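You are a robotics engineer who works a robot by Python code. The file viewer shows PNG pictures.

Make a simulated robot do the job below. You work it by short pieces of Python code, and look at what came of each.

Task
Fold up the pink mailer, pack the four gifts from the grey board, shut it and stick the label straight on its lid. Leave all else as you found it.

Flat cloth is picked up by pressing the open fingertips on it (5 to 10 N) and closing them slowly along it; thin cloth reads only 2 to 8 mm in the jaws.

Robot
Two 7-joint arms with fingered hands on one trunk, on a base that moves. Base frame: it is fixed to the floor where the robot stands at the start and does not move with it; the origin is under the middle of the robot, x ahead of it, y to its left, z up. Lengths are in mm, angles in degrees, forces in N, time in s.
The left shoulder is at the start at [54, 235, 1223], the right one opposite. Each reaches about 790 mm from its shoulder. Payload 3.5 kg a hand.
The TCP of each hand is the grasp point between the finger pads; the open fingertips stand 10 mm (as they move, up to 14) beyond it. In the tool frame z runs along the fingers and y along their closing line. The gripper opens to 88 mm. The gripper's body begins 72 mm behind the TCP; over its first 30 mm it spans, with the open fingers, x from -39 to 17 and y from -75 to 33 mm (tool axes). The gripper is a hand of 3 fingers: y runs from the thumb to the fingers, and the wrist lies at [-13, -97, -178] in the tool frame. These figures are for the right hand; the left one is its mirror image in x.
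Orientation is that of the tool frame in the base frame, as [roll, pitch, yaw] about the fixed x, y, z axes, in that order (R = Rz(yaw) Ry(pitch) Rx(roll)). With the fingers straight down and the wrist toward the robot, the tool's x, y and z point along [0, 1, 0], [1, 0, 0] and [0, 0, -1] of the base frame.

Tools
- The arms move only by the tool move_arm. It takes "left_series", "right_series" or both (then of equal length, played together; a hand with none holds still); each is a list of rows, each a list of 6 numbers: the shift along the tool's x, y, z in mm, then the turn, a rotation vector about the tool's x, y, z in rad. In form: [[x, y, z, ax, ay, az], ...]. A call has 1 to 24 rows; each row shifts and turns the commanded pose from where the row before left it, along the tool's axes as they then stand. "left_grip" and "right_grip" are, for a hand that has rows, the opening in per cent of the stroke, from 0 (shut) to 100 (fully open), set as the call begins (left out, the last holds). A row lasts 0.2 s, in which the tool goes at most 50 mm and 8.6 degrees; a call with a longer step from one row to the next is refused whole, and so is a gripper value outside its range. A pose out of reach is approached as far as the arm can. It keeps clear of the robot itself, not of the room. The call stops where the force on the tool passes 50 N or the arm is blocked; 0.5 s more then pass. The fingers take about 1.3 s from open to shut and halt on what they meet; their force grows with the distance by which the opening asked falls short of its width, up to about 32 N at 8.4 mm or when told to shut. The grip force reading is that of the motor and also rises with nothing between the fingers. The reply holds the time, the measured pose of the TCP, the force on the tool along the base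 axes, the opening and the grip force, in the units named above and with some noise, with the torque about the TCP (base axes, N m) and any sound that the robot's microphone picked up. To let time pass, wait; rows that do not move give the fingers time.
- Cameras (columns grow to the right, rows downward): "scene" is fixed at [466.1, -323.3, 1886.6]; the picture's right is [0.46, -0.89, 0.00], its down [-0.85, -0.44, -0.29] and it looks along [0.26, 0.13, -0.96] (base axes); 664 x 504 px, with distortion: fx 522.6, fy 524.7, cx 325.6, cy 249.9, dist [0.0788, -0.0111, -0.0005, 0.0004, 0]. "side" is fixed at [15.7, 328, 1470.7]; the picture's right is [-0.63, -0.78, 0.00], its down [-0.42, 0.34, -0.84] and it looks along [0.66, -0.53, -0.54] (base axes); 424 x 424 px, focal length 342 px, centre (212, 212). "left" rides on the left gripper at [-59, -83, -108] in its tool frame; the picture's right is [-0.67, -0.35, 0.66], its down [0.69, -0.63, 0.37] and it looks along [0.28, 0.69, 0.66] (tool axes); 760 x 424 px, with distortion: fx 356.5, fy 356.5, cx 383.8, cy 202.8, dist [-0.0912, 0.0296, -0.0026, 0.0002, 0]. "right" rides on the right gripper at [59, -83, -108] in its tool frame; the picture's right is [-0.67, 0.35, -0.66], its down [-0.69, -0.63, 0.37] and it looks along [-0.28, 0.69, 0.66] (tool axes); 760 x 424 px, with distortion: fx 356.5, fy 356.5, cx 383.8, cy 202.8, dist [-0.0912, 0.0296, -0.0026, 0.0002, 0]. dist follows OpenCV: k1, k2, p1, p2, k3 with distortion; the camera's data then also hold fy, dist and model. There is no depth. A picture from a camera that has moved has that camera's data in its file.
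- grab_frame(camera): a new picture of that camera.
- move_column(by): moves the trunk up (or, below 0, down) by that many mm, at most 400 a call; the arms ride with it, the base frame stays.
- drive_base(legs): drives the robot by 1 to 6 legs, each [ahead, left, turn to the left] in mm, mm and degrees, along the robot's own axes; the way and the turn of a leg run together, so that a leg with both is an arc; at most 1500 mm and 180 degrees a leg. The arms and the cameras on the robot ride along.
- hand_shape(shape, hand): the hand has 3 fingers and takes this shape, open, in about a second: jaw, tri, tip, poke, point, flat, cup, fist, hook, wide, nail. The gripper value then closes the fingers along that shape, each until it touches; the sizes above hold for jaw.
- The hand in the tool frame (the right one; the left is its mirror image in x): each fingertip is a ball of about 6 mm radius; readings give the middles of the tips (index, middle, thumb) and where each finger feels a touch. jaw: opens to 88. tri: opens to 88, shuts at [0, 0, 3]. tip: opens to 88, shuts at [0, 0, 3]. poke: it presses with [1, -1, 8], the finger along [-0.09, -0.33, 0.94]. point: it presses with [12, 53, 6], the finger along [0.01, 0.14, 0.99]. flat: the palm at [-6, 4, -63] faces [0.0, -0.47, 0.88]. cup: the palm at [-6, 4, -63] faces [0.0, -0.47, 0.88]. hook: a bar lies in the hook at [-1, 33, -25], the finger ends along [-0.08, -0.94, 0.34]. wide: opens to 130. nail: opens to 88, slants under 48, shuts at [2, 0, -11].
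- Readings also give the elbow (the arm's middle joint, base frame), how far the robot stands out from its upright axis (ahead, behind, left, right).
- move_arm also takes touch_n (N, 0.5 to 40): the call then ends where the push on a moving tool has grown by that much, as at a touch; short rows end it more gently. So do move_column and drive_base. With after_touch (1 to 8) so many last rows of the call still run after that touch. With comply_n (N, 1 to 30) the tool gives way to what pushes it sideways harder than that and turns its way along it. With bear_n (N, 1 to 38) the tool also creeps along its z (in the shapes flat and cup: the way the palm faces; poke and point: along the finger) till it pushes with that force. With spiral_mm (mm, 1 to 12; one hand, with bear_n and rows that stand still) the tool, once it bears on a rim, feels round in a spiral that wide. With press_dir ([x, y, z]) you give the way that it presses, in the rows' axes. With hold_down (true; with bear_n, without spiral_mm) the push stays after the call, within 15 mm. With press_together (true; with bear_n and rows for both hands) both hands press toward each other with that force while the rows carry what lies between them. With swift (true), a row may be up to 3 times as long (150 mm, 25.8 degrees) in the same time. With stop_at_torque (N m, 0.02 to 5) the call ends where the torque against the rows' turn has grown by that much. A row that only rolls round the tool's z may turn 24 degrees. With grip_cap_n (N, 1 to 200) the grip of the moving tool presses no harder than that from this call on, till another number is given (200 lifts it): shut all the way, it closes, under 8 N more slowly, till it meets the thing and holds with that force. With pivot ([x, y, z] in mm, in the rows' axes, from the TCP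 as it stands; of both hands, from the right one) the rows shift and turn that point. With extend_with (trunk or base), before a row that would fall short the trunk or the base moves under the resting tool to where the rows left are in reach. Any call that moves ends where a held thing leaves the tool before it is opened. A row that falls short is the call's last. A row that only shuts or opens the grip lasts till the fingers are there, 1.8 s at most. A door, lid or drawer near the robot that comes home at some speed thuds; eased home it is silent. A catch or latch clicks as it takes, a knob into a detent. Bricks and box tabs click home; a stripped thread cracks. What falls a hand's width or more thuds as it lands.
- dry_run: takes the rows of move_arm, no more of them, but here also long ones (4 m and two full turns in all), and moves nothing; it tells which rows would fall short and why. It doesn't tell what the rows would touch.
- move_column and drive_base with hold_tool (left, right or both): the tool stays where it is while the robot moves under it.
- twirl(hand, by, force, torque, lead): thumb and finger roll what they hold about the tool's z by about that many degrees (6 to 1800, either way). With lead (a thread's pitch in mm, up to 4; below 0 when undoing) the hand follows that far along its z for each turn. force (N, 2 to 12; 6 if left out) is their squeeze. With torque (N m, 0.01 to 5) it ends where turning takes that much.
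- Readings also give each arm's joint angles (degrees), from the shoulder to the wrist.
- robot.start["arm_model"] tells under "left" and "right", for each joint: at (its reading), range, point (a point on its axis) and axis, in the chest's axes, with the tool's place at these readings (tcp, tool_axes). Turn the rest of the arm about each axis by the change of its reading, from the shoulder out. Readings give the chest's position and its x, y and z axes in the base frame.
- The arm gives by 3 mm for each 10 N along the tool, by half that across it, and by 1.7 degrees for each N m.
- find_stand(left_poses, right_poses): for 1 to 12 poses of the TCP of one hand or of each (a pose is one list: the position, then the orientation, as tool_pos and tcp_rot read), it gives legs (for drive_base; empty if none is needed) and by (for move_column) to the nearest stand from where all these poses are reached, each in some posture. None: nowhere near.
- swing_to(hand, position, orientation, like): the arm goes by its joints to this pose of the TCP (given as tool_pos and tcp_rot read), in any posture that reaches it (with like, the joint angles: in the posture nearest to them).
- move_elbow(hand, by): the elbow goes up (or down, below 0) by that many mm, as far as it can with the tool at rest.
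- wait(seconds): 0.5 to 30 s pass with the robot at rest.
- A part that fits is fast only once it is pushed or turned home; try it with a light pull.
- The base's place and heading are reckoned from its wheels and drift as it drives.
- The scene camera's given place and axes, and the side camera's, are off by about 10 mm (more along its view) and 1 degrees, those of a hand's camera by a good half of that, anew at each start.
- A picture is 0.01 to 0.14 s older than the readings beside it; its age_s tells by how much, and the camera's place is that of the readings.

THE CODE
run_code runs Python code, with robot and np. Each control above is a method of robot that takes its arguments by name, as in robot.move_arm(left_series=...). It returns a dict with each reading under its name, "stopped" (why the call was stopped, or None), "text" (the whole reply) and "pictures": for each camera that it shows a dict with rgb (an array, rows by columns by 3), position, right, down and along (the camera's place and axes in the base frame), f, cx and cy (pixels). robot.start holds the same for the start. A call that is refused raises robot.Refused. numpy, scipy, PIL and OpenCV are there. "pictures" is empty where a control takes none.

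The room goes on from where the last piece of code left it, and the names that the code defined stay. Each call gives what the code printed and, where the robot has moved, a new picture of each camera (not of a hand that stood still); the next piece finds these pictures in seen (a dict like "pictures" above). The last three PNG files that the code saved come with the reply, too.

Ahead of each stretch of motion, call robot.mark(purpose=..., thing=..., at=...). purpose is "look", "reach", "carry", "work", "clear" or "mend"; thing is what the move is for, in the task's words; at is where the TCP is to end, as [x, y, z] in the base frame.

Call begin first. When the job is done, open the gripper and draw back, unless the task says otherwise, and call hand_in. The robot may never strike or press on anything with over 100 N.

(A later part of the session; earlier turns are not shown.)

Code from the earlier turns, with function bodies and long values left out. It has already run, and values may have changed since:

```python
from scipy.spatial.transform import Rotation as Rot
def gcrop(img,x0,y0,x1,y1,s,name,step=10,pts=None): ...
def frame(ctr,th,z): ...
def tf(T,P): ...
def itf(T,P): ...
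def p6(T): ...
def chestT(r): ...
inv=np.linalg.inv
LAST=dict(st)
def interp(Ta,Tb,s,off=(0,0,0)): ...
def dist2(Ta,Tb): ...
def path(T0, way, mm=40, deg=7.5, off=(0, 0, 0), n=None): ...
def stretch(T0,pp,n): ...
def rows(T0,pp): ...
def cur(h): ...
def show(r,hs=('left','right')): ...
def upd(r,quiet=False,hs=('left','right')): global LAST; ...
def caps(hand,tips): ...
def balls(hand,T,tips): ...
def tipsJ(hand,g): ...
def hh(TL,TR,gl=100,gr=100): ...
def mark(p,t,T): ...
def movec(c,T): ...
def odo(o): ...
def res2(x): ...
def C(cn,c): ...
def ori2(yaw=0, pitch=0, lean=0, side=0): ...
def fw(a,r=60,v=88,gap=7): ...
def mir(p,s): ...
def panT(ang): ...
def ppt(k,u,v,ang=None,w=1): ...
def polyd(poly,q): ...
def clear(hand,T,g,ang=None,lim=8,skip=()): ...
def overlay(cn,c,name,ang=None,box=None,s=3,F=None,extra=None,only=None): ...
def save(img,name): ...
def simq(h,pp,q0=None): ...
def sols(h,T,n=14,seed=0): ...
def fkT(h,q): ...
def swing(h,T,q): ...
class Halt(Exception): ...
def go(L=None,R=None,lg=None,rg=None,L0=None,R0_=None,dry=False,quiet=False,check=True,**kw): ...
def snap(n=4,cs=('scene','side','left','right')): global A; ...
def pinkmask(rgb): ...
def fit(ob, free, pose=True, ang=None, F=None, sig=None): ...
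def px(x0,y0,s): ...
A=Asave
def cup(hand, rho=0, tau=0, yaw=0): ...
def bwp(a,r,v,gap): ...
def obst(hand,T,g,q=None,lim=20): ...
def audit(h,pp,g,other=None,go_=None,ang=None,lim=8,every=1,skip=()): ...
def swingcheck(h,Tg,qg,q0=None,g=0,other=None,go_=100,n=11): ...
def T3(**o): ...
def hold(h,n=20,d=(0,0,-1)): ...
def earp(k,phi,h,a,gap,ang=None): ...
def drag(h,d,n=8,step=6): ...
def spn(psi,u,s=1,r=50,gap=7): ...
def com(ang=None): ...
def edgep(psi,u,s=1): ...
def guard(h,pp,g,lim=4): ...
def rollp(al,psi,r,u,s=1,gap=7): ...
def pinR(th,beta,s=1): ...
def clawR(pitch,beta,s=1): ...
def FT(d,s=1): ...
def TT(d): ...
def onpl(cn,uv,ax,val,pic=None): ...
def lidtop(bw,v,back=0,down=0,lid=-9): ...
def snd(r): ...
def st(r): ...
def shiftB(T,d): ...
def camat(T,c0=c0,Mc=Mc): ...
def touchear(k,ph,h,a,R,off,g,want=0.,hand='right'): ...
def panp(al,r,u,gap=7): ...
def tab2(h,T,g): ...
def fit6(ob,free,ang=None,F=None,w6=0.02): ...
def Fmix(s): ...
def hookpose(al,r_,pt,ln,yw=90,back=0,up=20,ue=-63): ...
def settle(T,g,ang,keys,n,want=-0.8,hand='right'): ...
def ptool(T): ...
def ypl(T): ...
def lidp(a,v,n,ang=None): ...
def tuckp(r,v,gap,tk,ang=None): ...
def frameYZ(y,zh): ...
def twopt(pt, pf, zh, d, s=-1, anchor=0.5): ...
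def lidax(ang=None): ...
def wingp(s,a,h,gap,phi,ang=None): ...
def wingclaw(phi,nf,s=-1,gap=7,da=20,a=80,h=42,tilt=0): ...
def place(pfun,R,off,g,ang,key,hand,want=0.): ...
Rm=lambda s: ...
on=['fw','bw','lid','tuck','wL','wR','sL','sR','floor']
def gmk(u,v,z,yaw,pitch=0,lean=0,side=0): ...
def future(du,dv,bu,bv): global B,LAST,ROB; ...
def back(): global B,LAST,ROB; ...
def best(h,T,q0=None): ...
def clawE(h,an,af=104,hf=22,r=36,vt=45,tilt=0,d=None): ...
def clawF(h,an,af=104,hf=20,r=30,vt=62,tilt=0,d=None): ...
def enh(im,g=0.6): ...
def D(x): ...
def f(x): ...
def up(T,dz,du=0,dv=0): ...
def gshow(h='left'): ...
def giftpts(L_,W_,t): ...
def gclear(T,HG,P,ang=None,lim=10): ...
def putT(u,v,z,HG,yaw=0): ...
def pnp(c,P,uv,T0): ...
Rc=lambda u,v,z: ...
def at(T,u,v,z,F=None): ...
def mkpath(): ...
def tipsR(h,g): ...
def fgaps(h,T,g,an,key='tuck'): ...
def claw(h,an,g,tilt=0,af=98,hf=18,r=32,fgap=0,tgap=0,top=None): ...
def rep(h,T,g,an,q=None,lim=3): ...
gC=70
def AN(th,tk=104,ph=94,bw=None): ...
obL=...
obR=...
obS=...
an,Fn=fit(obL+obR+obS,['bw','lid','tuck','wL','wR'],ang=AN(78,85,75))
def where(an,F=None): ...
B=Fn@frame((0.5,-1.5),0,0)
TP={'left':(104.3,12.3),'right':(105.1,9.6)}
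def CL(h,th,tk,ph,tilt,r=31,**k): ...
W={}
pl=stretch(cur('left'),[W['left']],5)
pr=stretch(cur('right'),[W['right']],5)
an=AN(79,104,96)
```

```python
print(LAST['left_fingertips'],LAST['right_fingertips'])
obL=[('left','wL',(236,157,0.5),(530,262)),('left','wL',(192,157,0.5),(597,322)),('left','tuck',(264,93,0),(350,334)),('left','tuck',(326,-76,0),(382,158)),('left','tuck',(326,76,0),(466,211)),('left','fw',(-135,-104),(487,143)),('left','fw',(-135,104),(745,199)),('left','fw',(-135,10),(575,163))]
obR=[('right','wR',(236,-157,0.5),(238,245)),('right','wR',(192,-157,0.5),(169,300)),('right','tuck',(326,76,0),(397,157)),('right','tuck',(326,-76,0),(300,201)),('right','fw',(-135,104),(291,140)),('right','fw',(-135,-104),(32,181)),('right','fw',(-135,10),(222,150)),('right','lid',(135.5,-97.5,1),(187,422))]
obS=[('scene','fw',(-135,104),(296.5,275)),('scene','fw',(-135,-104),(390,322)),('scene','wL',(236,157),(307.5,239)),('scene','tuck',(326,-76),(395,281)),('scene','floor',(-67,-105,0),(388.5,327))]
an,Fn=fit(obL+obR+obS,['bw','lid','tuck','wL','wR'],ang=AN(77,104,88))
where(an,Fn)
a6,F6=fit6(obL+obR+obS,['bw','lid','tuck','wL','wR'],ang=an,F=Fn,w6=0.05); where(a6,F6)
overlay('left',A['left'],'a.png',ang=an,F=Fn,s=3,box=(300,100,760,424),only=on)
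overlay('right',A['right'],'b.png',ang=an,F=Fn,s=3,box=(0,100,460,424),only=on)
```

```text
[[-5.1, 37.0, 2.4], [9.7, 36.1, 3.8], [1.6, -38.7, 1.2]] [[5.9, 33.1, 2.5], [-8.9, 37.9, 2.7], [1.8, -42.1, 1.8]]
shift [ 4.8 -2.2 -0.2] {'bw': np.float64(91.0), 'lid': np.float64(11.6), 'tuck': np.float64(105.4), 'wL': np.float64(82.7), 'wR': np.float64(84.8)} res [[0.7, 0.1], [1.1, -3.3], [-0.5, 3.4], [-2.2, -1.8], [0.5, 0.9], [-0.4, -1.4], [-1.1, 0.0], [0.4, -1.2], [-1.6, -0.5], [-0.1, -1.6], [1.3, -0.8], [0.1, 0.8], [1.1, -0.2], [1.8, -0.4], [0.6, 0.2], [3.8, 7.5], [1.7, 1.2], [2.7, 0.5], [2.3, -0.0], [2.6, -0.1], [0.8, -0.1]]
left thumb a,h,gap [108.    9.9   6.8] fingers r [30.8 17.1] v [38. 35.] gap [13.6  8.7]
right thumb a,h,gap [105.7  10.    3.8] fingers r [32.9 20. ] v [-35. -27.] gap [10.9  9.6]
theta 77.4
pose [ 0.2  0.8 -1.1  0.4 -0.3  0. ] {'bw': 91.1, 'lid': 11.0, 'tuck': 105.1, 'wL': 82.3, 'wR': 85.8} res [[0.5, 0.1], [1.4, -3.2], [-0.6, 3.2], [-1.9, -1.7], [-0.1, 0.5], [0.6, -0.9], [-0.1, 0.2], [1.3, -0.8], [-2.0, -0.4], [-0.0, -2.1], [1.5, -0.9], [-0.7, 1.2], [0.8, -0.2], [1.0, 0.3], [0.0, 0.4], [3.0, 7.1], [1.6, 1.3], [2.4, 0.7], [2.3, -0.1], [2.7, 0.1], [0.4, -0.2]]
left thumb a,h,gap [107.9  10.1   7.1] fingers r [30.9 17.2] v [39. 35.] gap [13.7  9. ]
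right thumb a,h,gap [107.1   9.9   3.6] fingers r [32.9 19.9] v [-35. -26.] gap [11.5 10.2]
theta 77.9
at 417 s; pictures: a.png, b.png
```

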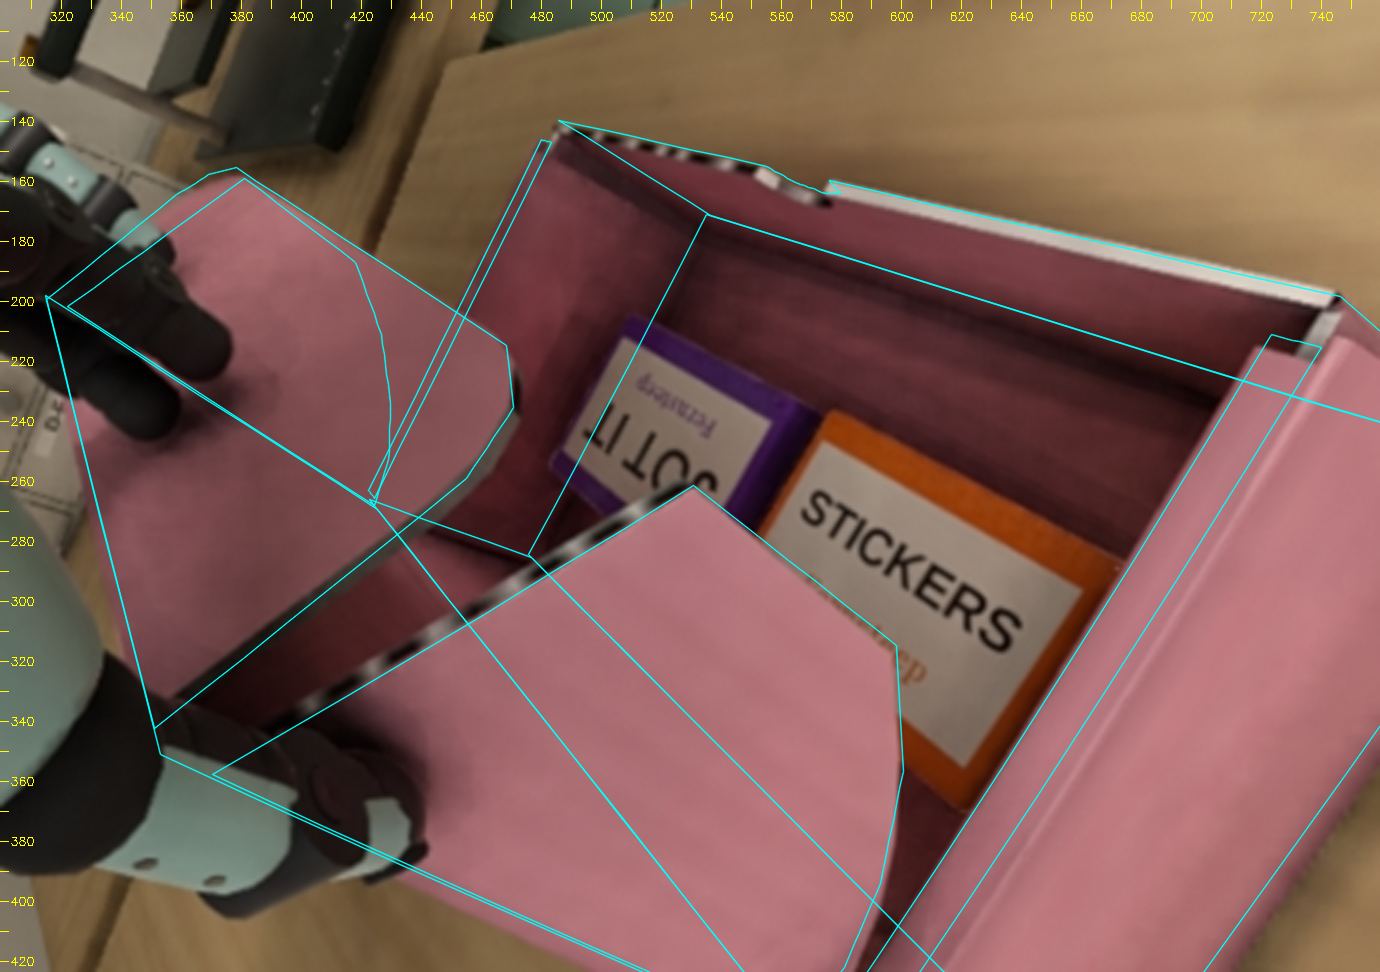

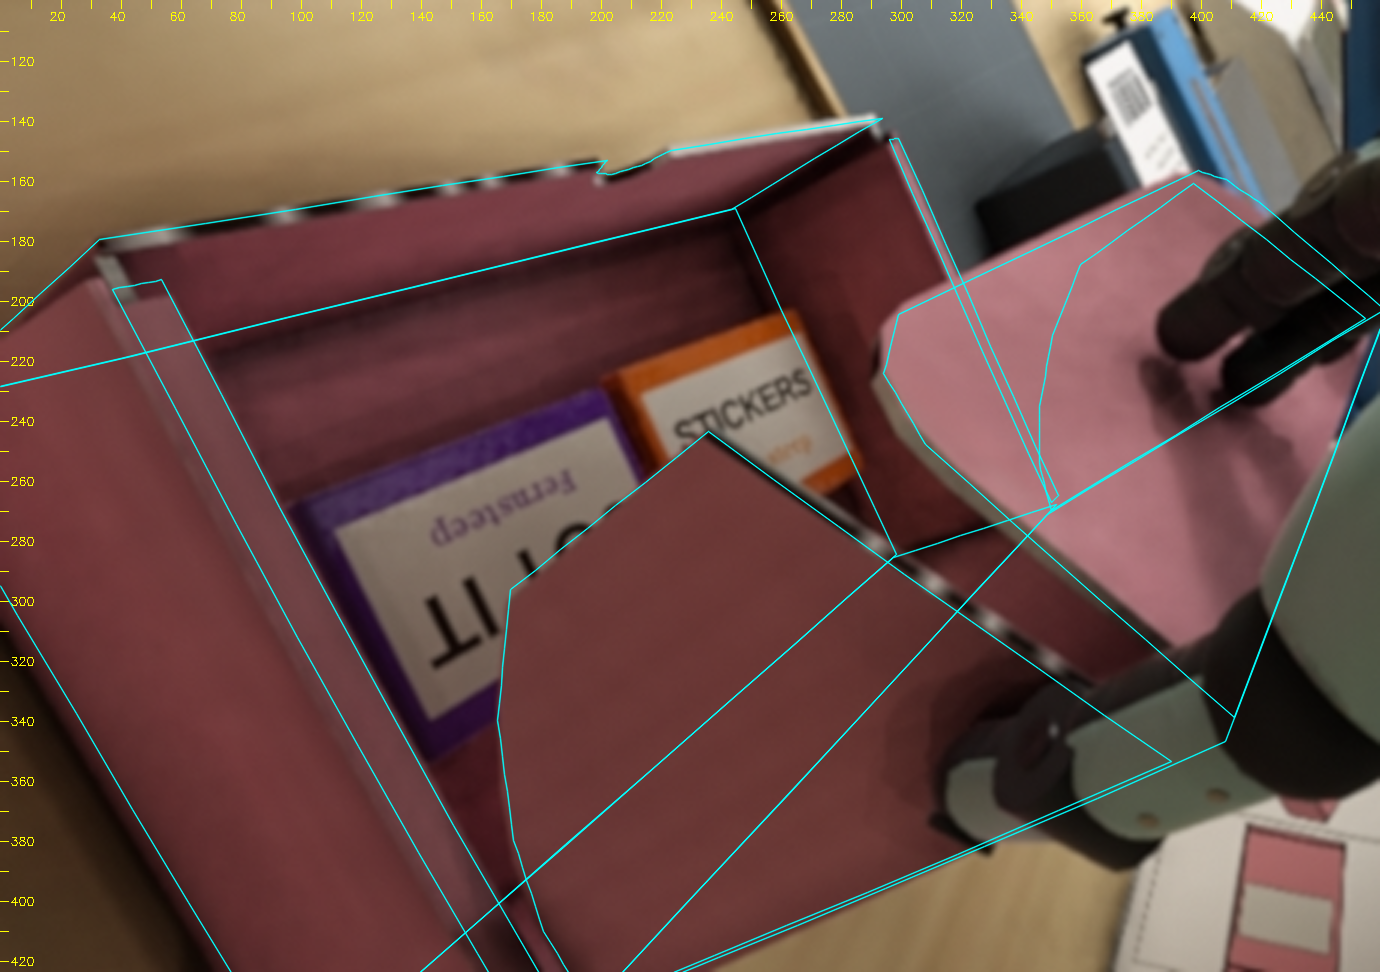

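```python
B=Fn; ANG=an; BW=an['bw']; TH=180-an['bw']-an['lid']
def rotabout(T,p,ax,deg):
    M=np.eye(4); M[:3,:3]=Rot.from_rotvec(np.radians(deg)*np.array(ax)/np.linalg.norm(ax)).as_matrix(); M[:3,3]=p-M[:3,:3]@p; return M@T
def lidmove(h,th1,tilt=0,dr=0,dv=0,dtk=0,T=None,th0=None,tk=None,tips=None):
    s=1 if h=='left' else -1; T=cur(h) if T is None else T; th0=TH if th0 is None else th0; tk=ANG['tuck'] if tk is None else tk
    tips=np.array(LAST[h+'_fingertips'] if tips is None else tips); a0=AN(th0,tk)
    tp=tf(T,tips); Tt=B@panT(a0)['tuck']; er,en=Tt[:3,0],Tt[:3,2]
    for vec,ax,amt in ((er,en,dr),(en,er,dtk)):
        if amt:
            tp=tf(T,tips); arm=np.cross(ax,tp[1]-tp[2])@vec; T=rotabout(T,tp[2],ax,np.degrees(amt/arm))
    if tilt:
        tp=tf(T,tips); ax=tp[1]-tp[2]; ax=ax*np.sign(ax@B[:3,1]); T=rotabout(T,tp[2],ax,tilt)
    T=shiftB(T,(0,-s*dv,0))
    return B@panT(AN(th1,tk))['lid']@inv(B@panT(a0)['lid'])@T
W={h:lidmove(h,TH-1,dr=7,dv=3.5) for h in ('left','right')}
for h in W: print(h,np.round(itf(B,tf(cur(h),LAST[h+'_fingertips'])),1).tolist(),np.round(itf(B,tf(W[h],LAST[h+'_fingertips'])),1).tolist(),ypl(cur(h)),ypl(W[h]),hh(W['left'],W['right'],gC,gC))
for h in W:
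    T=lidmove(h,20,tilt=28,dr=7,dv=3.5); an_=AN(20,105,94); print(h,ypl(T),clear(h,T,np.array(LAST[h+'_fingertips']),an_,lim=8),obst(h,T,gC,None,30),simq(h,path(cur(h),[T]))[-1])
```

```text
left [[3.7, 38.2, 192.9], [18.1, 35.0, 195.1], [33.0, 105.5, 173.4]] [[-4.2, 36.6, 188.6], [9.8, 32.1, 190.8], [31.2, 102.0, 172.8]] [256.3  21.3  15. ] [250.8  20.   15.7] (43, 'midP', 'midP')
right [[3.1, -35.5, 189.5], [15.1, -26.9, 194.4], [32.8, -102.2, 171.1]] [[-4.4, -33.9, 185.5], [6.9, -24.2, 190.1], [31.0, -98.7, 170.5]] [106.3  20.5  15.4] [111.5  19.3  16. ] (43, 'midP', 'midP')
left [244.   11.6  42.7] [('fw', 'idxD', 7.0), ('lid', 'thD', -2.4), ('tuck', 'midD', 1.0), ('wL', 'thD', -3.4)] [] ([93, 52, -120, 118, 5, -12, 26], np.float64(0.0), [-150, 383, 453])
right [118.4  10.3  42.7] [('fw', 'idxD', 3.6), ('lid', 'thD', -7.7), ('tuck', 'thD', -2.7), ('wR', 'thD', -7.4)] [] ([100, 48, -128, 117, -17, -14, 53], np.float64(0.0), [-138, -344, 481])
at 417 s; pictures: none, as the robot has not moved
```

```python
for tilt,dr in [(0,5),(8,5),(14,5),(14,0)]:
    for h in ('left','right'):
        T=lidmove(h,20,tilt=tilt,dr=dr,dv=2); an_=AN(20,105,94); q=simq(h,path(cur(h),[T]))[-1]
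        print(tilt,dr,h,ypl(T),'zv',round(ptool(T)[1,2],2),[c for c in clear(h,T,np.array(LAST[h+'_fingertips']),an_,lim=30) if c[2]<6 or c[0] in('table','cover')],obst(h,T,gC,q[0],60),q[0])
for h in ('left','right'): print(h,'now zv',ptool(cur(h))[1,2],clear(h,cur(h),np.array(LAST[h+'_fingertips']),ANG,lim=6))
```

```text
0 5 left [252.4  20.4  72.2] zv -0.33 [('fw', 'idxD', 2.5), ('lid', 'thD', 2.3), ('tuck', 'midD', 1.1), ('wL', 'thD', -1.9)] [('label', 'cam', 60)] [51, 59, -85, 120, -21, -18, 6]
0 5 right [110.   19.6  72.6] zv 0.32 [('fw', 'idxD', 0.5), ('lid', 'thD', 1.5), ('tuck', 'thD', 1.4), ('wR', 'thD', -5.2)] [] [67, 59, -104, 121, -36, -29, 34]
8 5 left [250.   18.6  64.2] zv -0.3 [('fw', 'idxD', 3.9), ('lid', 'thD', 2.3), ('tuck', 'midD', 1.1), ('wL', 'thD', -1.9)] [] [64, 59, -96, 121, -12, -20, 12]
8 5 right [112.5  17.8  64.5] zv 0.28 [('fw', 'idxD', 1.3), ('lid', 'thD', -0.9), ('tuck', 'thD', 0.9), ('wR', 'thD', -5.2)] [] [78, 57, -113, 121, -27, -28, 38]
14 5 left [248.3  17.1  58. ] zv -0.27 [('fw', 'idxD', 5.2), ('lid', 'thD', 1.6), ('tuck', 'midD', 1.1), ('wL', 'thD', -1.9)] [] [73, 59, -103, 121, -5, -19, 16]
14 5 right [114.1  16.1  58.3] zv 0.25 [('fw', 'idxD', 2.3), ('lid', 'thD', -3.0), ('tuck', 'thD', 0.6), ('wR', 'thD', -5.2)] [] [85, 55, -118, 121, -23, -25, 42]
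14 0 left [252.   19.1  58.7] zv -0.31 [('lid', 'thD', 2.0), ('tuck', 'midD', 1.1), ('wL', 'thD', -1.9)] [] [65, 60, -96, 120, -7, -16, 13]
14 0 right [110.7  18.   59. ] zv 0.29 [('lid', 'thD', -2.2), ('tuck', 'thD', 1.3), ('wR', 'thD', -5.2)] [] [78, 58, -111, 121, -26, -21, 40]
left now zv -0.3534772758160345 [('lid', 'thD', 3.5), ('tuck', 'midD', 1.2), ('wL', 'thD', -1.7)]
right now zv 0.33658424602783726 [('lid', 'thD', 2.2), ('tuck', 'midD', 2.1), ('wR', 'thD', -4.7)]
at 417 s; pictures: none, as the robot has not moved
```

```python
W={h:lidmove(h,TH-1,dr=5,dv=3.6) for h in ('left','right')}
r=go(L=stretch(cur('left'),[W['left']],4),R=stretch(cur('right'),[W['right']],4))
print(LAST['left_fingertips'],LAST['right_fingertips'])
snap(3)
an=AN(TH-1,105,92)
overlay('left',A['left'],'a.png',ang=an,s=3,box=(300,100,760,424),only=on)
overlay('right',A['right'],'b.png',ang=an,s=3,box=(0,100,460,424),only=on)
overlay('scene',A['scene'],'c.png',ang=an,box=(270,190,440,340),s=6,only=on)
```

```text
t 418.3 stopped None
left tcpB [ 14.3  68.5 183. ] F [-0.8 10.2  4.1] w 61.6 ff 0.0 tipsB [[-3.6, 36.1, 188.7], [10.7, 33.6, 191.4], [27.6, 102.4, 169.6]] q [107.0, 47.0, -127.0, 88.0, 4.0, 48.0, 35.0] elb [610.0, 75.0, 1313.0]
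right tcpB [ 15.9 -62.6 181.5] F [-1.4 -7.9  3.3] w 65.3 ff 5.4 tipsB [[-0.9, -33.6, 183.6], [9.6, -25.4, 189.6], [30.8, -100.4, 168.9]] q [97.0, 52.0, -111.0, 88.0, -19.0, 48.0, 50.0] elb [608.0, -636.0, 1276.0]
  > left_touch: [-, [12.8, 36.0, 9.7], [1.1, -34.3, 3.4]]
  > right_touch: [-, [-13.0, 37.0, 10.1], [2.1, -39.8, 4.0]]
  > left joints allow a turn about the tool's z of: [230.0, -150.0]
  > right joints allow a turn about the tool's z of: [150.0, -230.0]
[[-5.1, 37.0, 2.4], [9.4, 34.7, 2.8], [-1.6, -38.6, 3.6]] [[4.8, 32.9, 4.5], [-9.0, 37.4, 3.1], [2.6, -42.4, 2.3]]
at 419 s; pictures: scene, right, left, side, a.png, b.png, c.png
```

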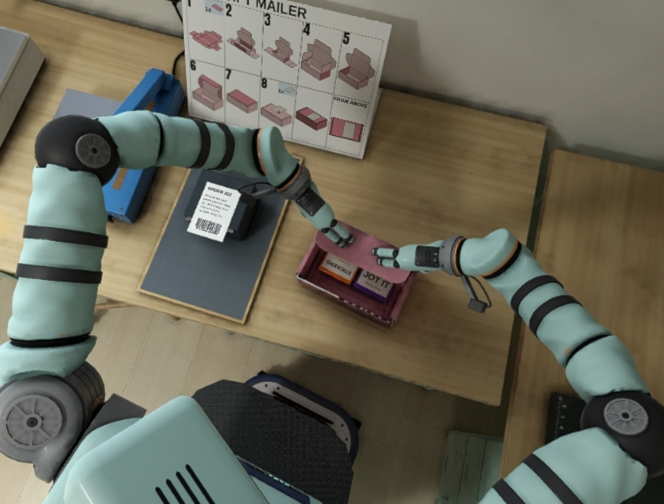

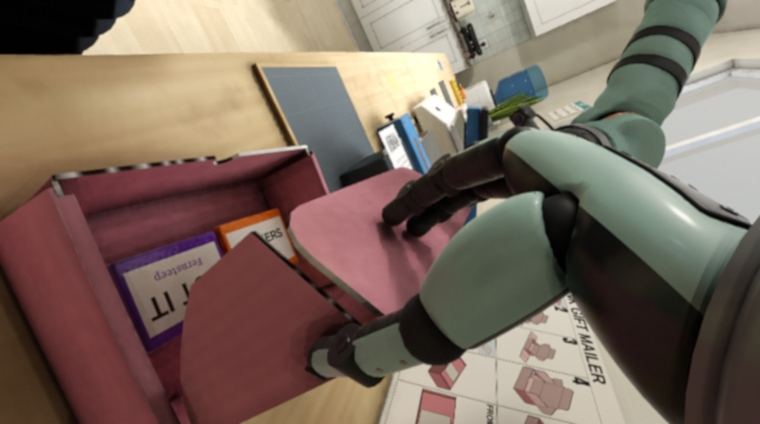

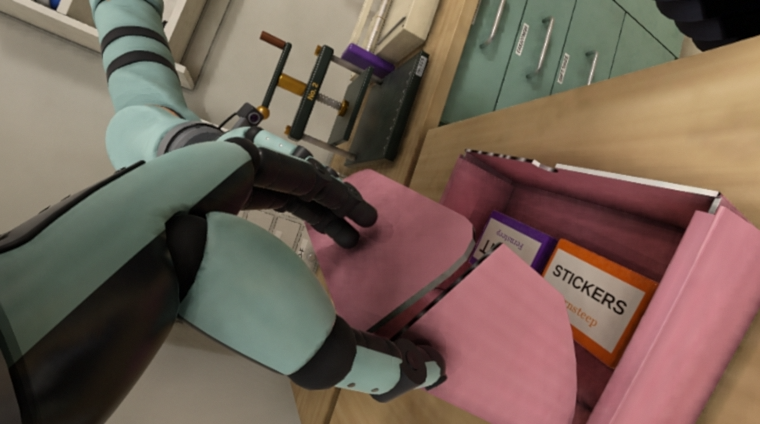

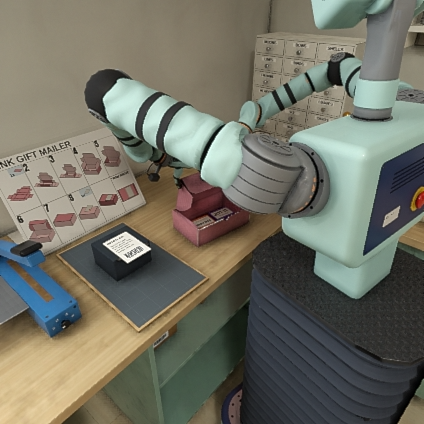

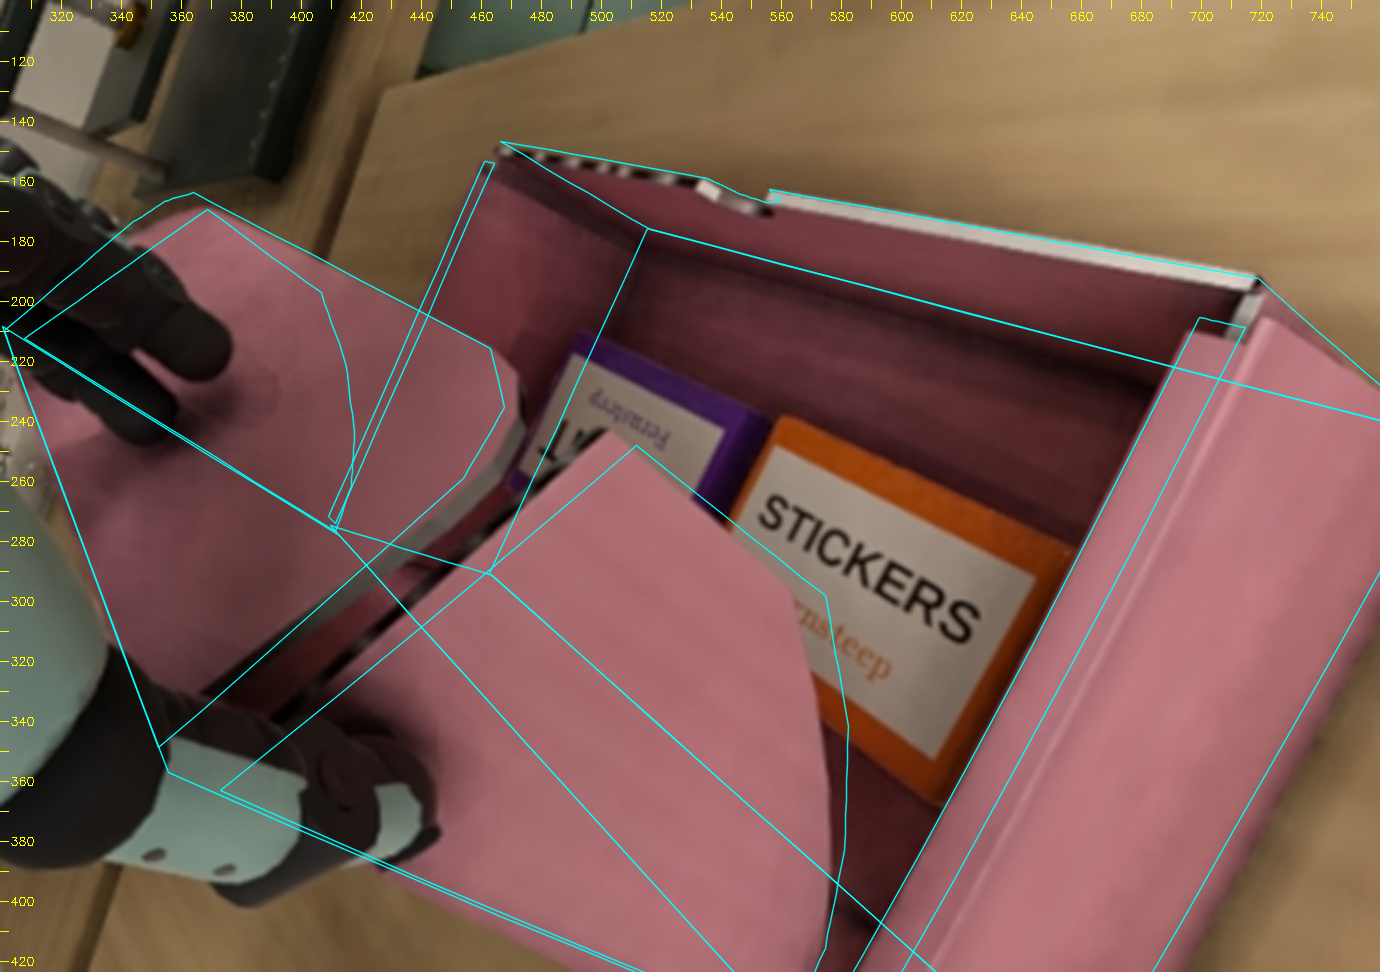

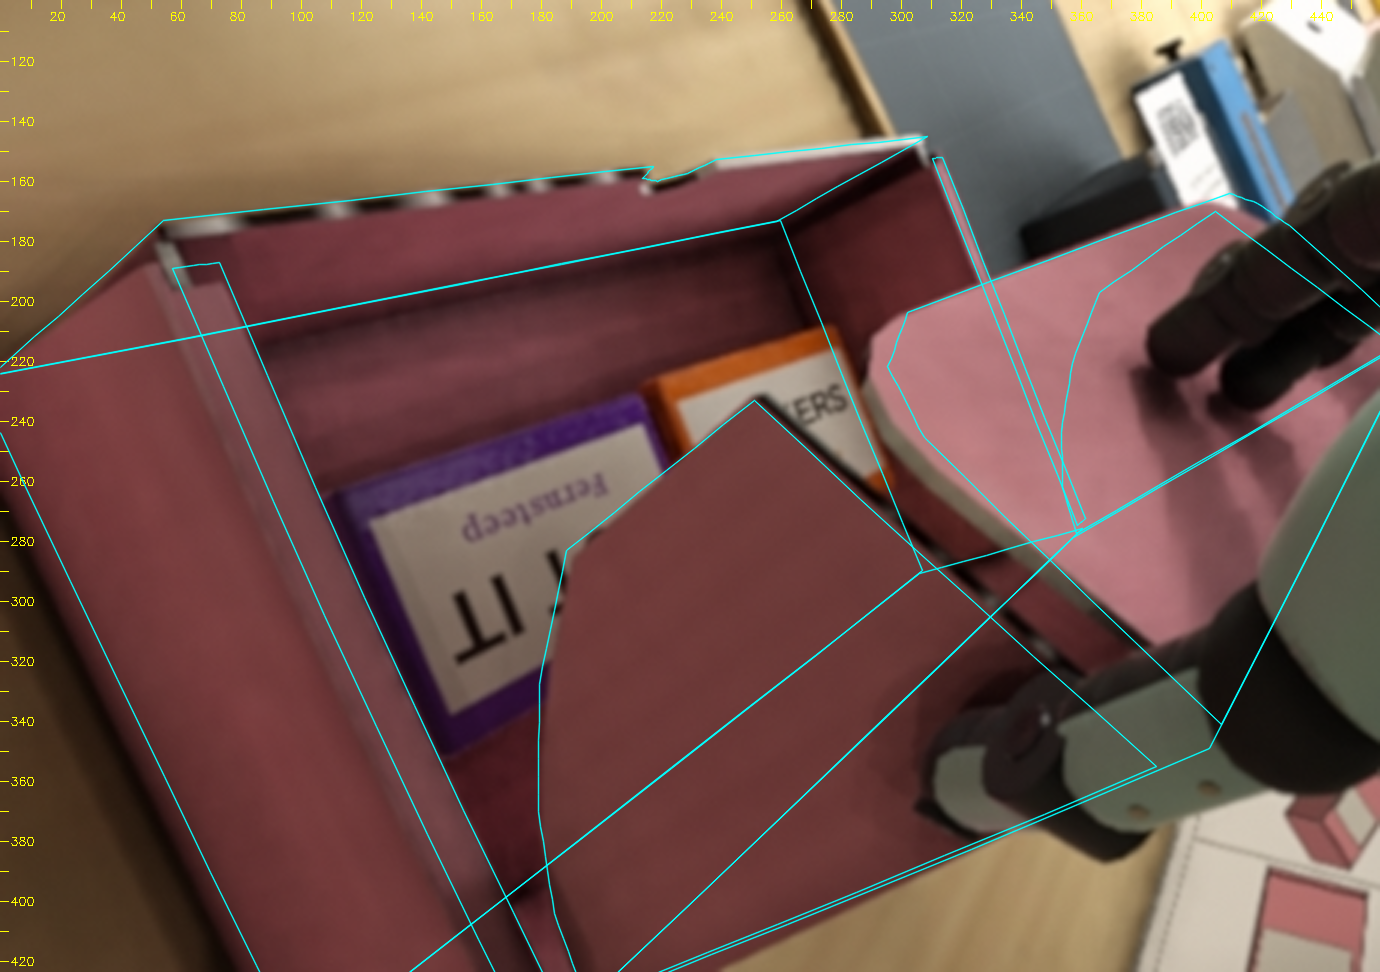

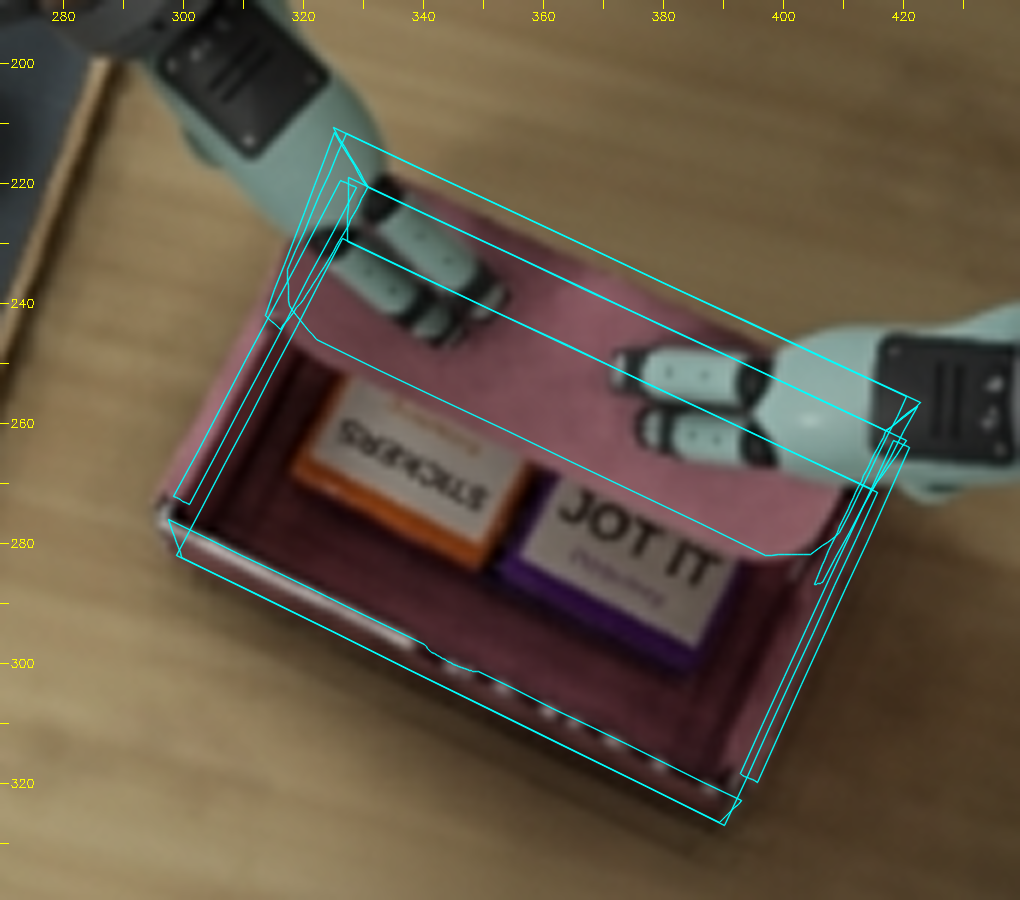

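```python
obL=[('left','wL',(236,157,0.5),(503,243)),('left','wL',(192,157,0.5),(563,296)),('left','tuck',(326,-76,0),(367,168)),('left','tuck',(326,76,0),(464,215)),('left','fw',(-135,-104),(467,150)),('left','fw',(-135,104),(719,194)),('left','fw',(-135,10),(556,166))]
obR=[('right','wR',(236,-157,0.5),(253,233)),('right','wR',(192,-157,0.5),(192,283)),('right','tuck',(326,76,0),(405,167)),('right','tuck',(326,-76,0),(299,205)),('right','fw',(-135,104),(307,146)),('right','fw',(-135,-104),(53,176)),('right','fw',(-135,10),(238,154))]
obS=[('scene','fw',(-135,104),(296.5,275)),('scene','fw',(-135,-104),(390,322)),('scene','tuck',(326,-76),(395,282.5)),('scene','floor',(-67,-105,0),(388.5,327))]
an,Fn=fit(obL+obR+obS,['lid','tuck','wL','wR','fw'],ang=AN(75,106,94))
where(an,Fn)
B=Fn; ANG=an; BW=an['bw']; TH=180-an['bw']-an['lid']
ths=np.linspace(TH,52,8)[1:]
pl=[lidmove('left',t) for t in ths]; pr=[lidmove('right',t) for t in ths]
mark('work','lid of the pink mailer',pl[-1])
r=go(L=pl,R=pr)
print(LAST['left_fingertips'],LAST['right_fingertips'])
snap(3)
an={**ANG,'lid':180-BW-52}
overlay('left',A['left'],'a.png',ang=an,s=3,box=(300,100,760,424),only=on)
overlay('right',A['right'],'b.png',ang=an,s=3,box=(0,100,460,424),only=on)
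overlay('scene',A['scene'],'c.png',ang=an,box=(270,190,440,340),s=6,only=on)
```

```text
shift [1.4 0.5 0.1] {'lid': np.float64(13.6), 'tuck': np.float64(106.3), 'wL': np.float64(99.2), 'wR': np.float64(94.4), 'fw': np.float64(85.8)} res [[-0.1, 0.6], [0.2, -0.9], [-0.4, -1.6], [1.7, 1.0], [-0.1, -1.0], [-1.1, 0.0], [0.1, -0.9], [-0.1, -0.3], [0.0, 0.2], [1.0, -1.3], [0.0, -0.0], [0.7, 0.1], [2.7, -0.4], [0.5, -0.0], [1.6, 0.9], [2.6, 0.2], [1.8, -0.6], [0.9, -0.9]]
left thumb a,h,gap [106.3  11.7   6.4] fingers r [35.3 21.7] v [36. 33.] gap [14.6  9.6]
right thumb a,h,gap [104.8   9.6   4.2] fingers r [35.7 23.7] v [-34. -26.] gap [8.9 8.6]
theta 75.4
t 420.6 stopped None
left tcpB [-26.4  65.5 149.8] F [-0.2  3.   1.2] w 57.2 ff 0.0 tipsB [[-45.2, 33.2, 147.9], [-34.4, 29.2, 155.9], [-11.2, 91.3, 145.7]] q [95.0, 58.0, -114.0, 112.0, 8.0, 10.0, 22.0] elb [583.0, 135.0, 1275.0]
right tcpB [-26.  -63.7 151. ] F [-1.7 -5.6  1.6] w 49.4 ff 3.3 tipsB [[-40.1, -40.7, 147.4], [-33.5, -30.0, 155.5], [-11.7, -90.0, 145.9]] q [92.0, 60.0, -110.0, 112.0, -21.0, 11.0, 47.0] elb [586.0, -677.0, 1263.0]
  > left_touch: [-, [11.8, 36.9, 9.4], [5.3, -28.4, 3.9]]
  > right_touch: [-, [-12.7, 33.4, 10.2], [-1.6, -28.2, -1.8]]
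  > left joints allow a turn about the tool's z of: [110.0, -140.0]
  > right joints allow a turn about the tool's z of: [170.0, -120.0]
[[-5.1, 37.0, 2.4], [9.0, 36.5, 2.7], [0.9, -30.1, 2.7]] [[4.7, 26.6, 3.0], [-8.6, 33.6, 3.3], [1.5, -30.2, 3.0]]
at 421 s; pictures: scene, right, left, side, a.png, b.png, c.png
```

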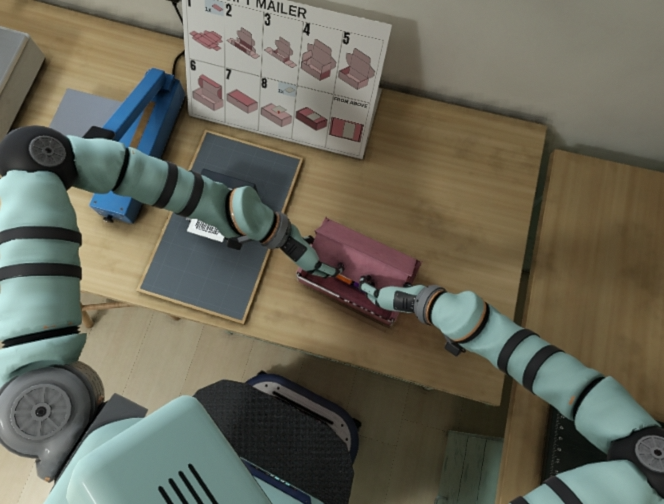

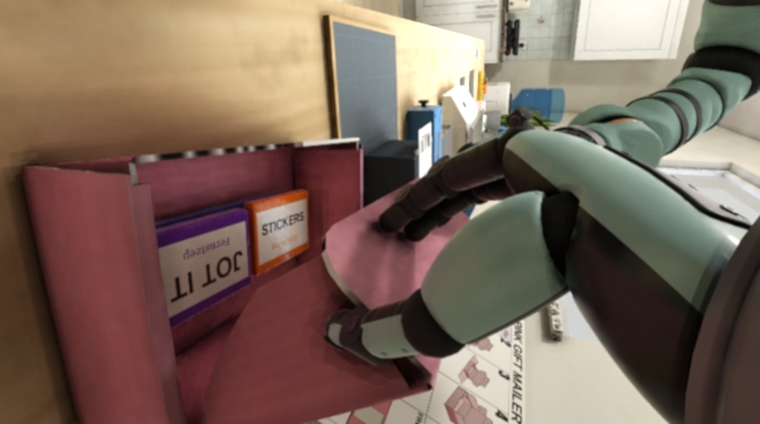

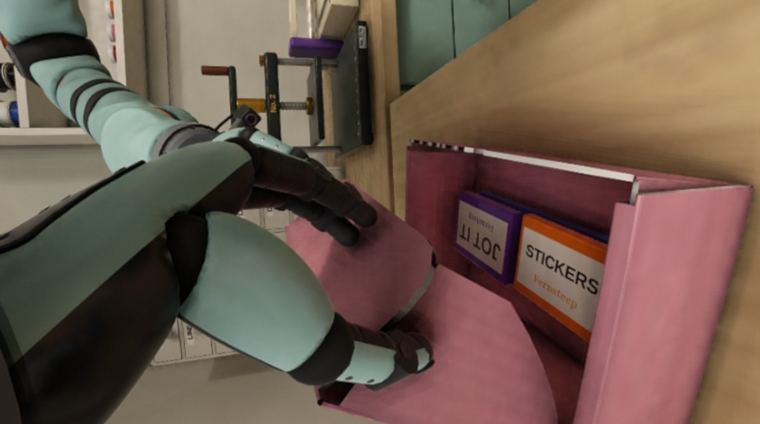

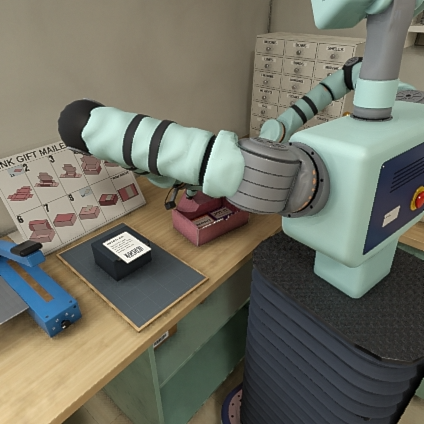

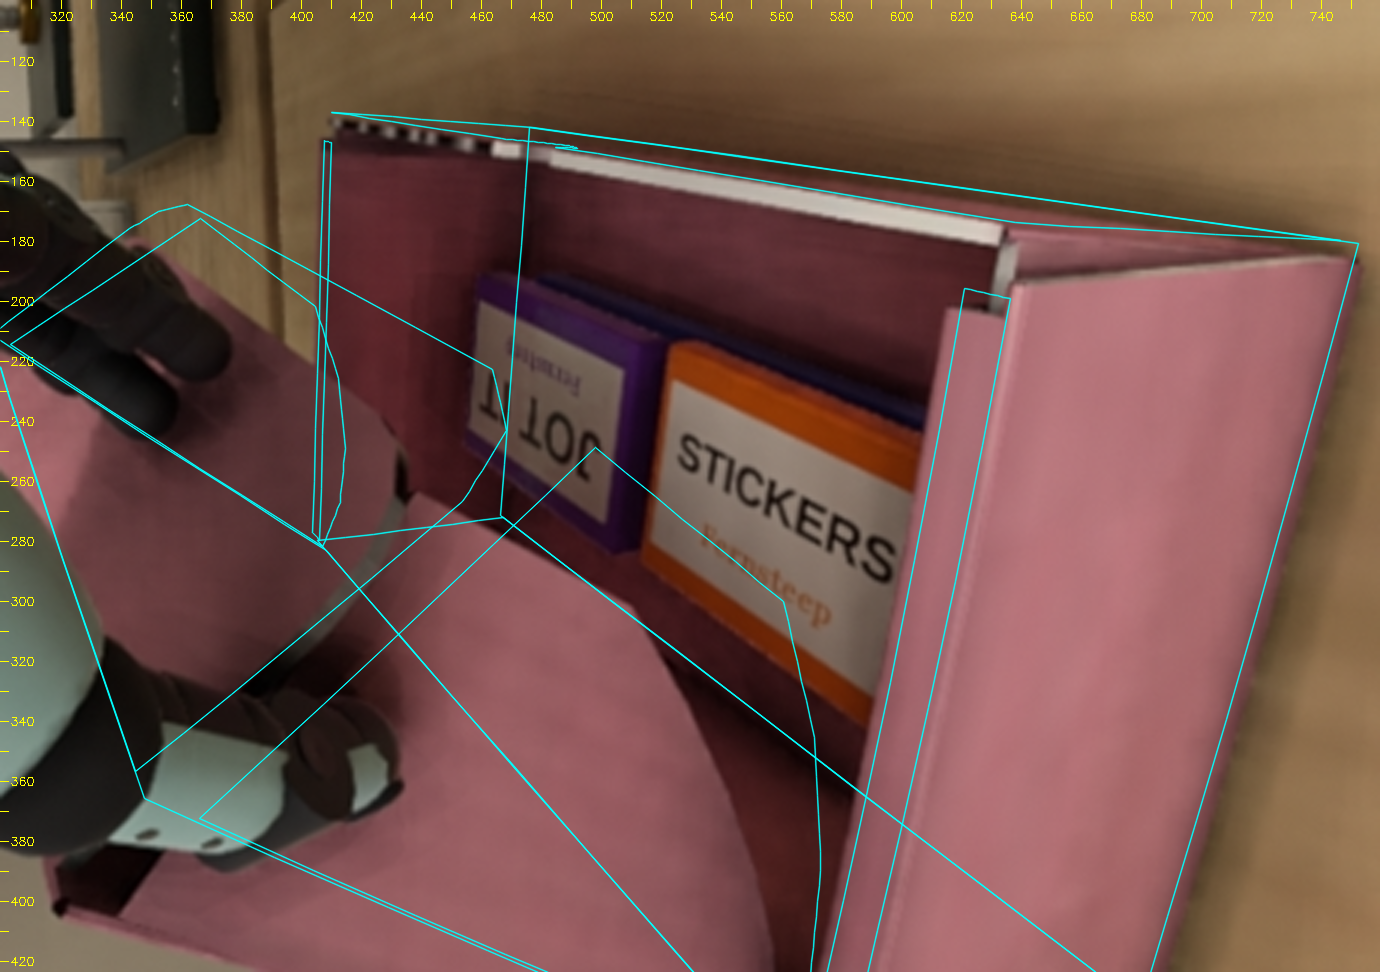

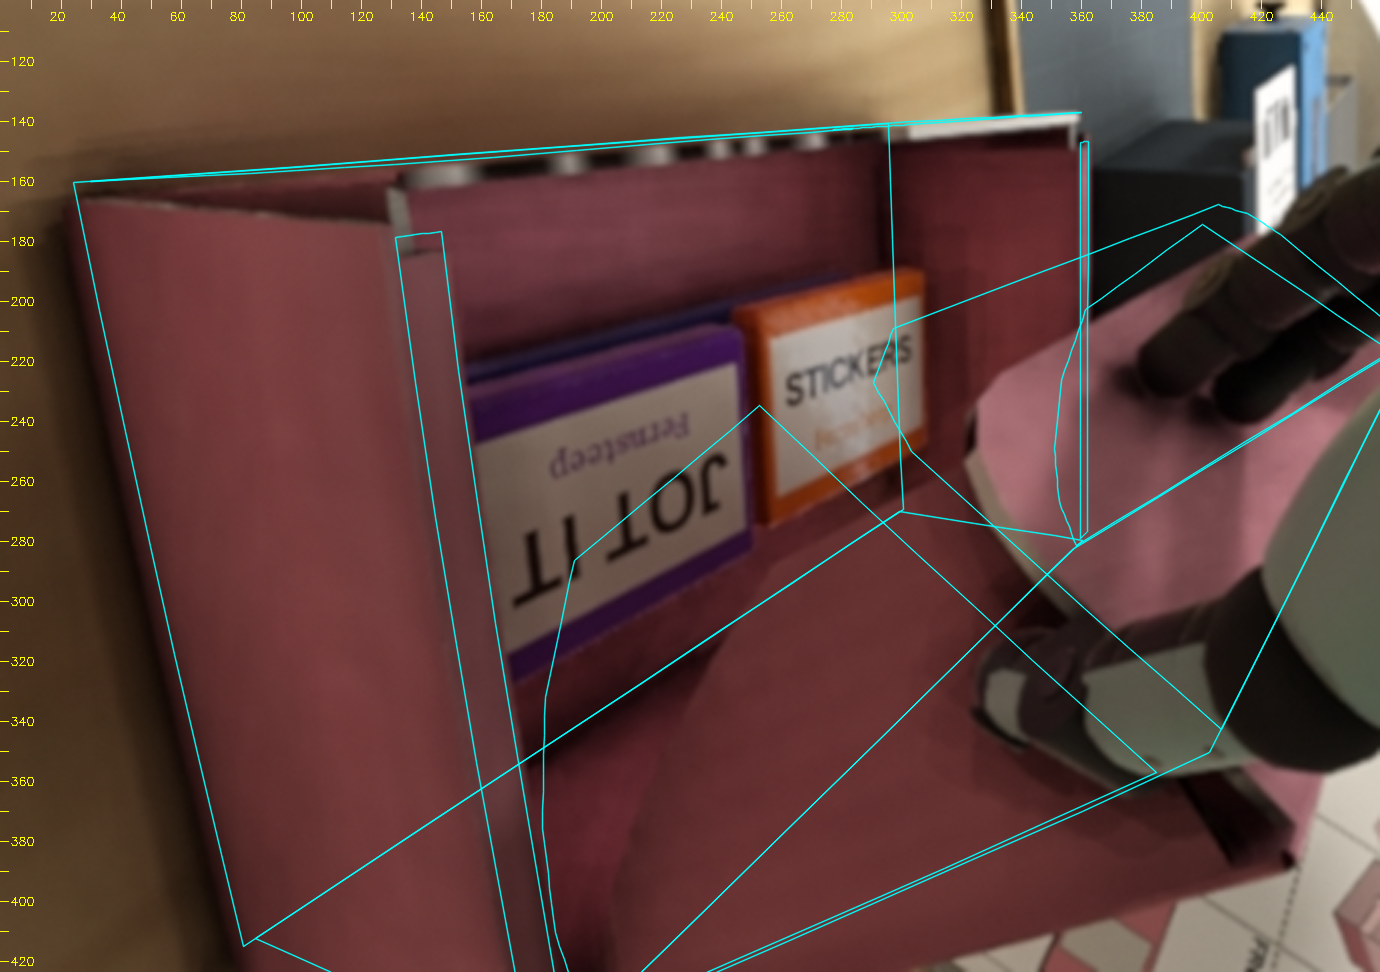

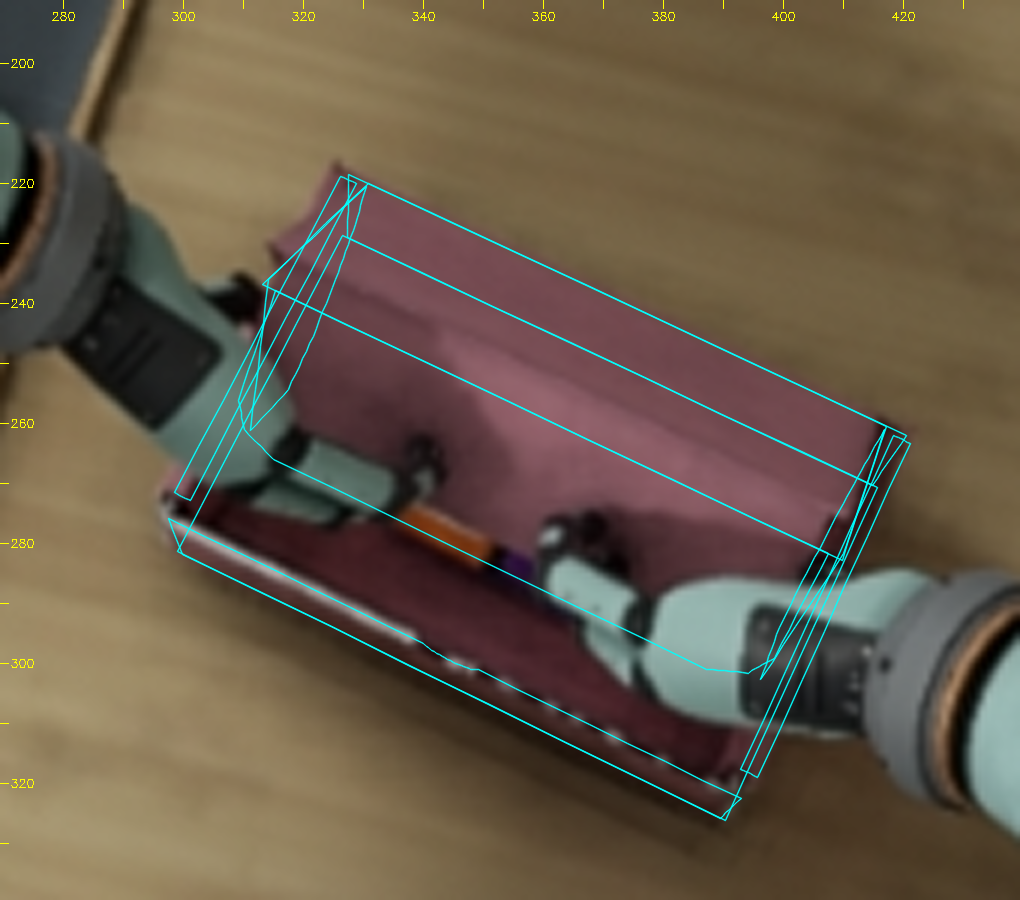

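```python
print(LAST['text'])
obL=[('left','wL',(236,157,0.5),(438,263)),('left','wL',(192,157,0.5),(510,301)),('left','lid',(264,97.5,0.5),(318,402)),('left','tuck',(326,76,0),(428,240)),('left','fw',(-135,-104),(410,140)),('left','fw',(-135,104),(634,177)),('left','floor',(-67,107,0),(753,185))]
obR=[('right','wR',(236,-157,0.5),(324,256)),('right','wR',(192,-157,0.5),(256,289)),('right','lid',(264,-97.5,0.5),(430,387)),('right','tuck',(326,-76,0),(333,222)),('right','fw',(-135,104),(359,139)),('right','fw',(-135,-104),(133,160)),('right','floor',(-67,-107,0),(22,165))]
obS=[('scene','fw',(-135,104),(296.5,274)),('scene','fw',(-135,-104),(390,321.5)),('scene','lid',(264,97.5,0),(314.5,231.5)),('scene','bw',(135.5,105,0),(325.5,217)),('scene','bw',(135.5,-105,0),(419.5,260))]
an,Fn=fit(obL+obR+obS,['bw','lid','tuck','wL','wR'],ang=AN(60,105,115))
where(an,Fn)
overlay('left',A['left'],'a.png',ang=an,F=Fn,s=3,box=(300,100,760,424),only=on)
overlay('right',A['right'],'b.png',ang=an,F=Fn,s=3,box=(0,100,460,424),only=on)
gcrop(A['side']['rgb'],150,160,270,260,9,'c.png')
```

```text
t: 420.6
left_tool_pos: [729.6, -202.7, 950.3]
left_tcp_rot: [174.2, -36.2, -22.4]
left_contact_force: [-0.2, 3.0, 1.2]
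left_moment: [0.04, -0.04, 0.09]
left_gripper_width: 57.2
left_finger_force: 0.0
left_shape: jaw
left_fingertips: [[-5.1, 37.0, 2.4], [9.0, 36.5, 2.7], [0.9, -30.1, 2.7]]
left_touch: [-, [11.8, 36.9, 9.4], [5.3, -28.4, 3.9]]
left_joint angles: [95.3, 58.3, -114.5, 111.8, 8.0, 9.5, 21.7]
left_elbow: [582.8, 135.1, 1275.2]
right_tool_pos: [730.7, -331.9, 951.5]
right_tcp_rot: [175.8, 36.7, -154.8]
right_contact_force: [-1.7, -5.6, 1.6]
right_moment: [0.13, 0.01, -0.01]
right_gripper_width: 49.4
right_finger_force: 3.3
right_shape: jaw
right_fingertips: [[4.7, 26.6, 3.0], [-8.6, 33.6, 3.3], [1.5, -30.2, 3.0]]
right_touch: [-, [-12.7, 33.4, 10.2], [-1.6, -28.2, -1.8]]
right_joint angles: [92.1, 60.2, -109.9, 112.1, -21.3, 10.6, 47.4]
right_elbow: [586.2, -676.6, 1263.1]
left joints allow a turn about the tool's z of: [110.0, -140.0]
right joints allow a turn about the tool's z of: [170.0, -120.0]
trunk travel left (down, up): [-287.0, 168.0]
robot x, y, heading: [286.0, -269.2, 0.5]
stands out: [472.0, 264.0, 476.0, 488.0]
chest position: [282.3, -269.4, 1212.7]
chest axes: [[0.997, 0.0083, -0.0776], [-0.0083, 1.0, 0.0003], [0.0776, 0.0003, 0.997]]
shift [1.6 0.4 0.2] {'bw': np.float64(91.6), 'lid': np.float64(30.2), 'tuck': np.float64(103.4), 'wL': np.float64(118.0), 'wR': np.float64(119.9)} res [[0.3, -0.0], [-0.2, -0.5], [2.7, 0.8], [-0.2, -2.1], [0.4, -0.1], [0.6, 0.6], [0.4, -1.5], [0.3, -1.9], [-0.1, -0.8], [-1.9, 1.7], [-0.5, 1.0], [0.2, -0.0], [0.7, 0.6], [0.9, -0.6], [1.9, 1.4], [3.0, -0.3], [1.6, -2.0], [2.2, 0.8], [1.3, 1.0]]
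left thumb a,h,gap [104.9  25.6   6.2] fingers r [52.9 39.6] v [33. 29.] gap [8.8 6.8]
right thumb a,h,gap [105.8  26.5   7. ] fingers r [49.9 39.5] v [-41. -30.] gap [5. 6.]
theta 58.2
at 421 s; pictures: a.png, b.png, c.png
```

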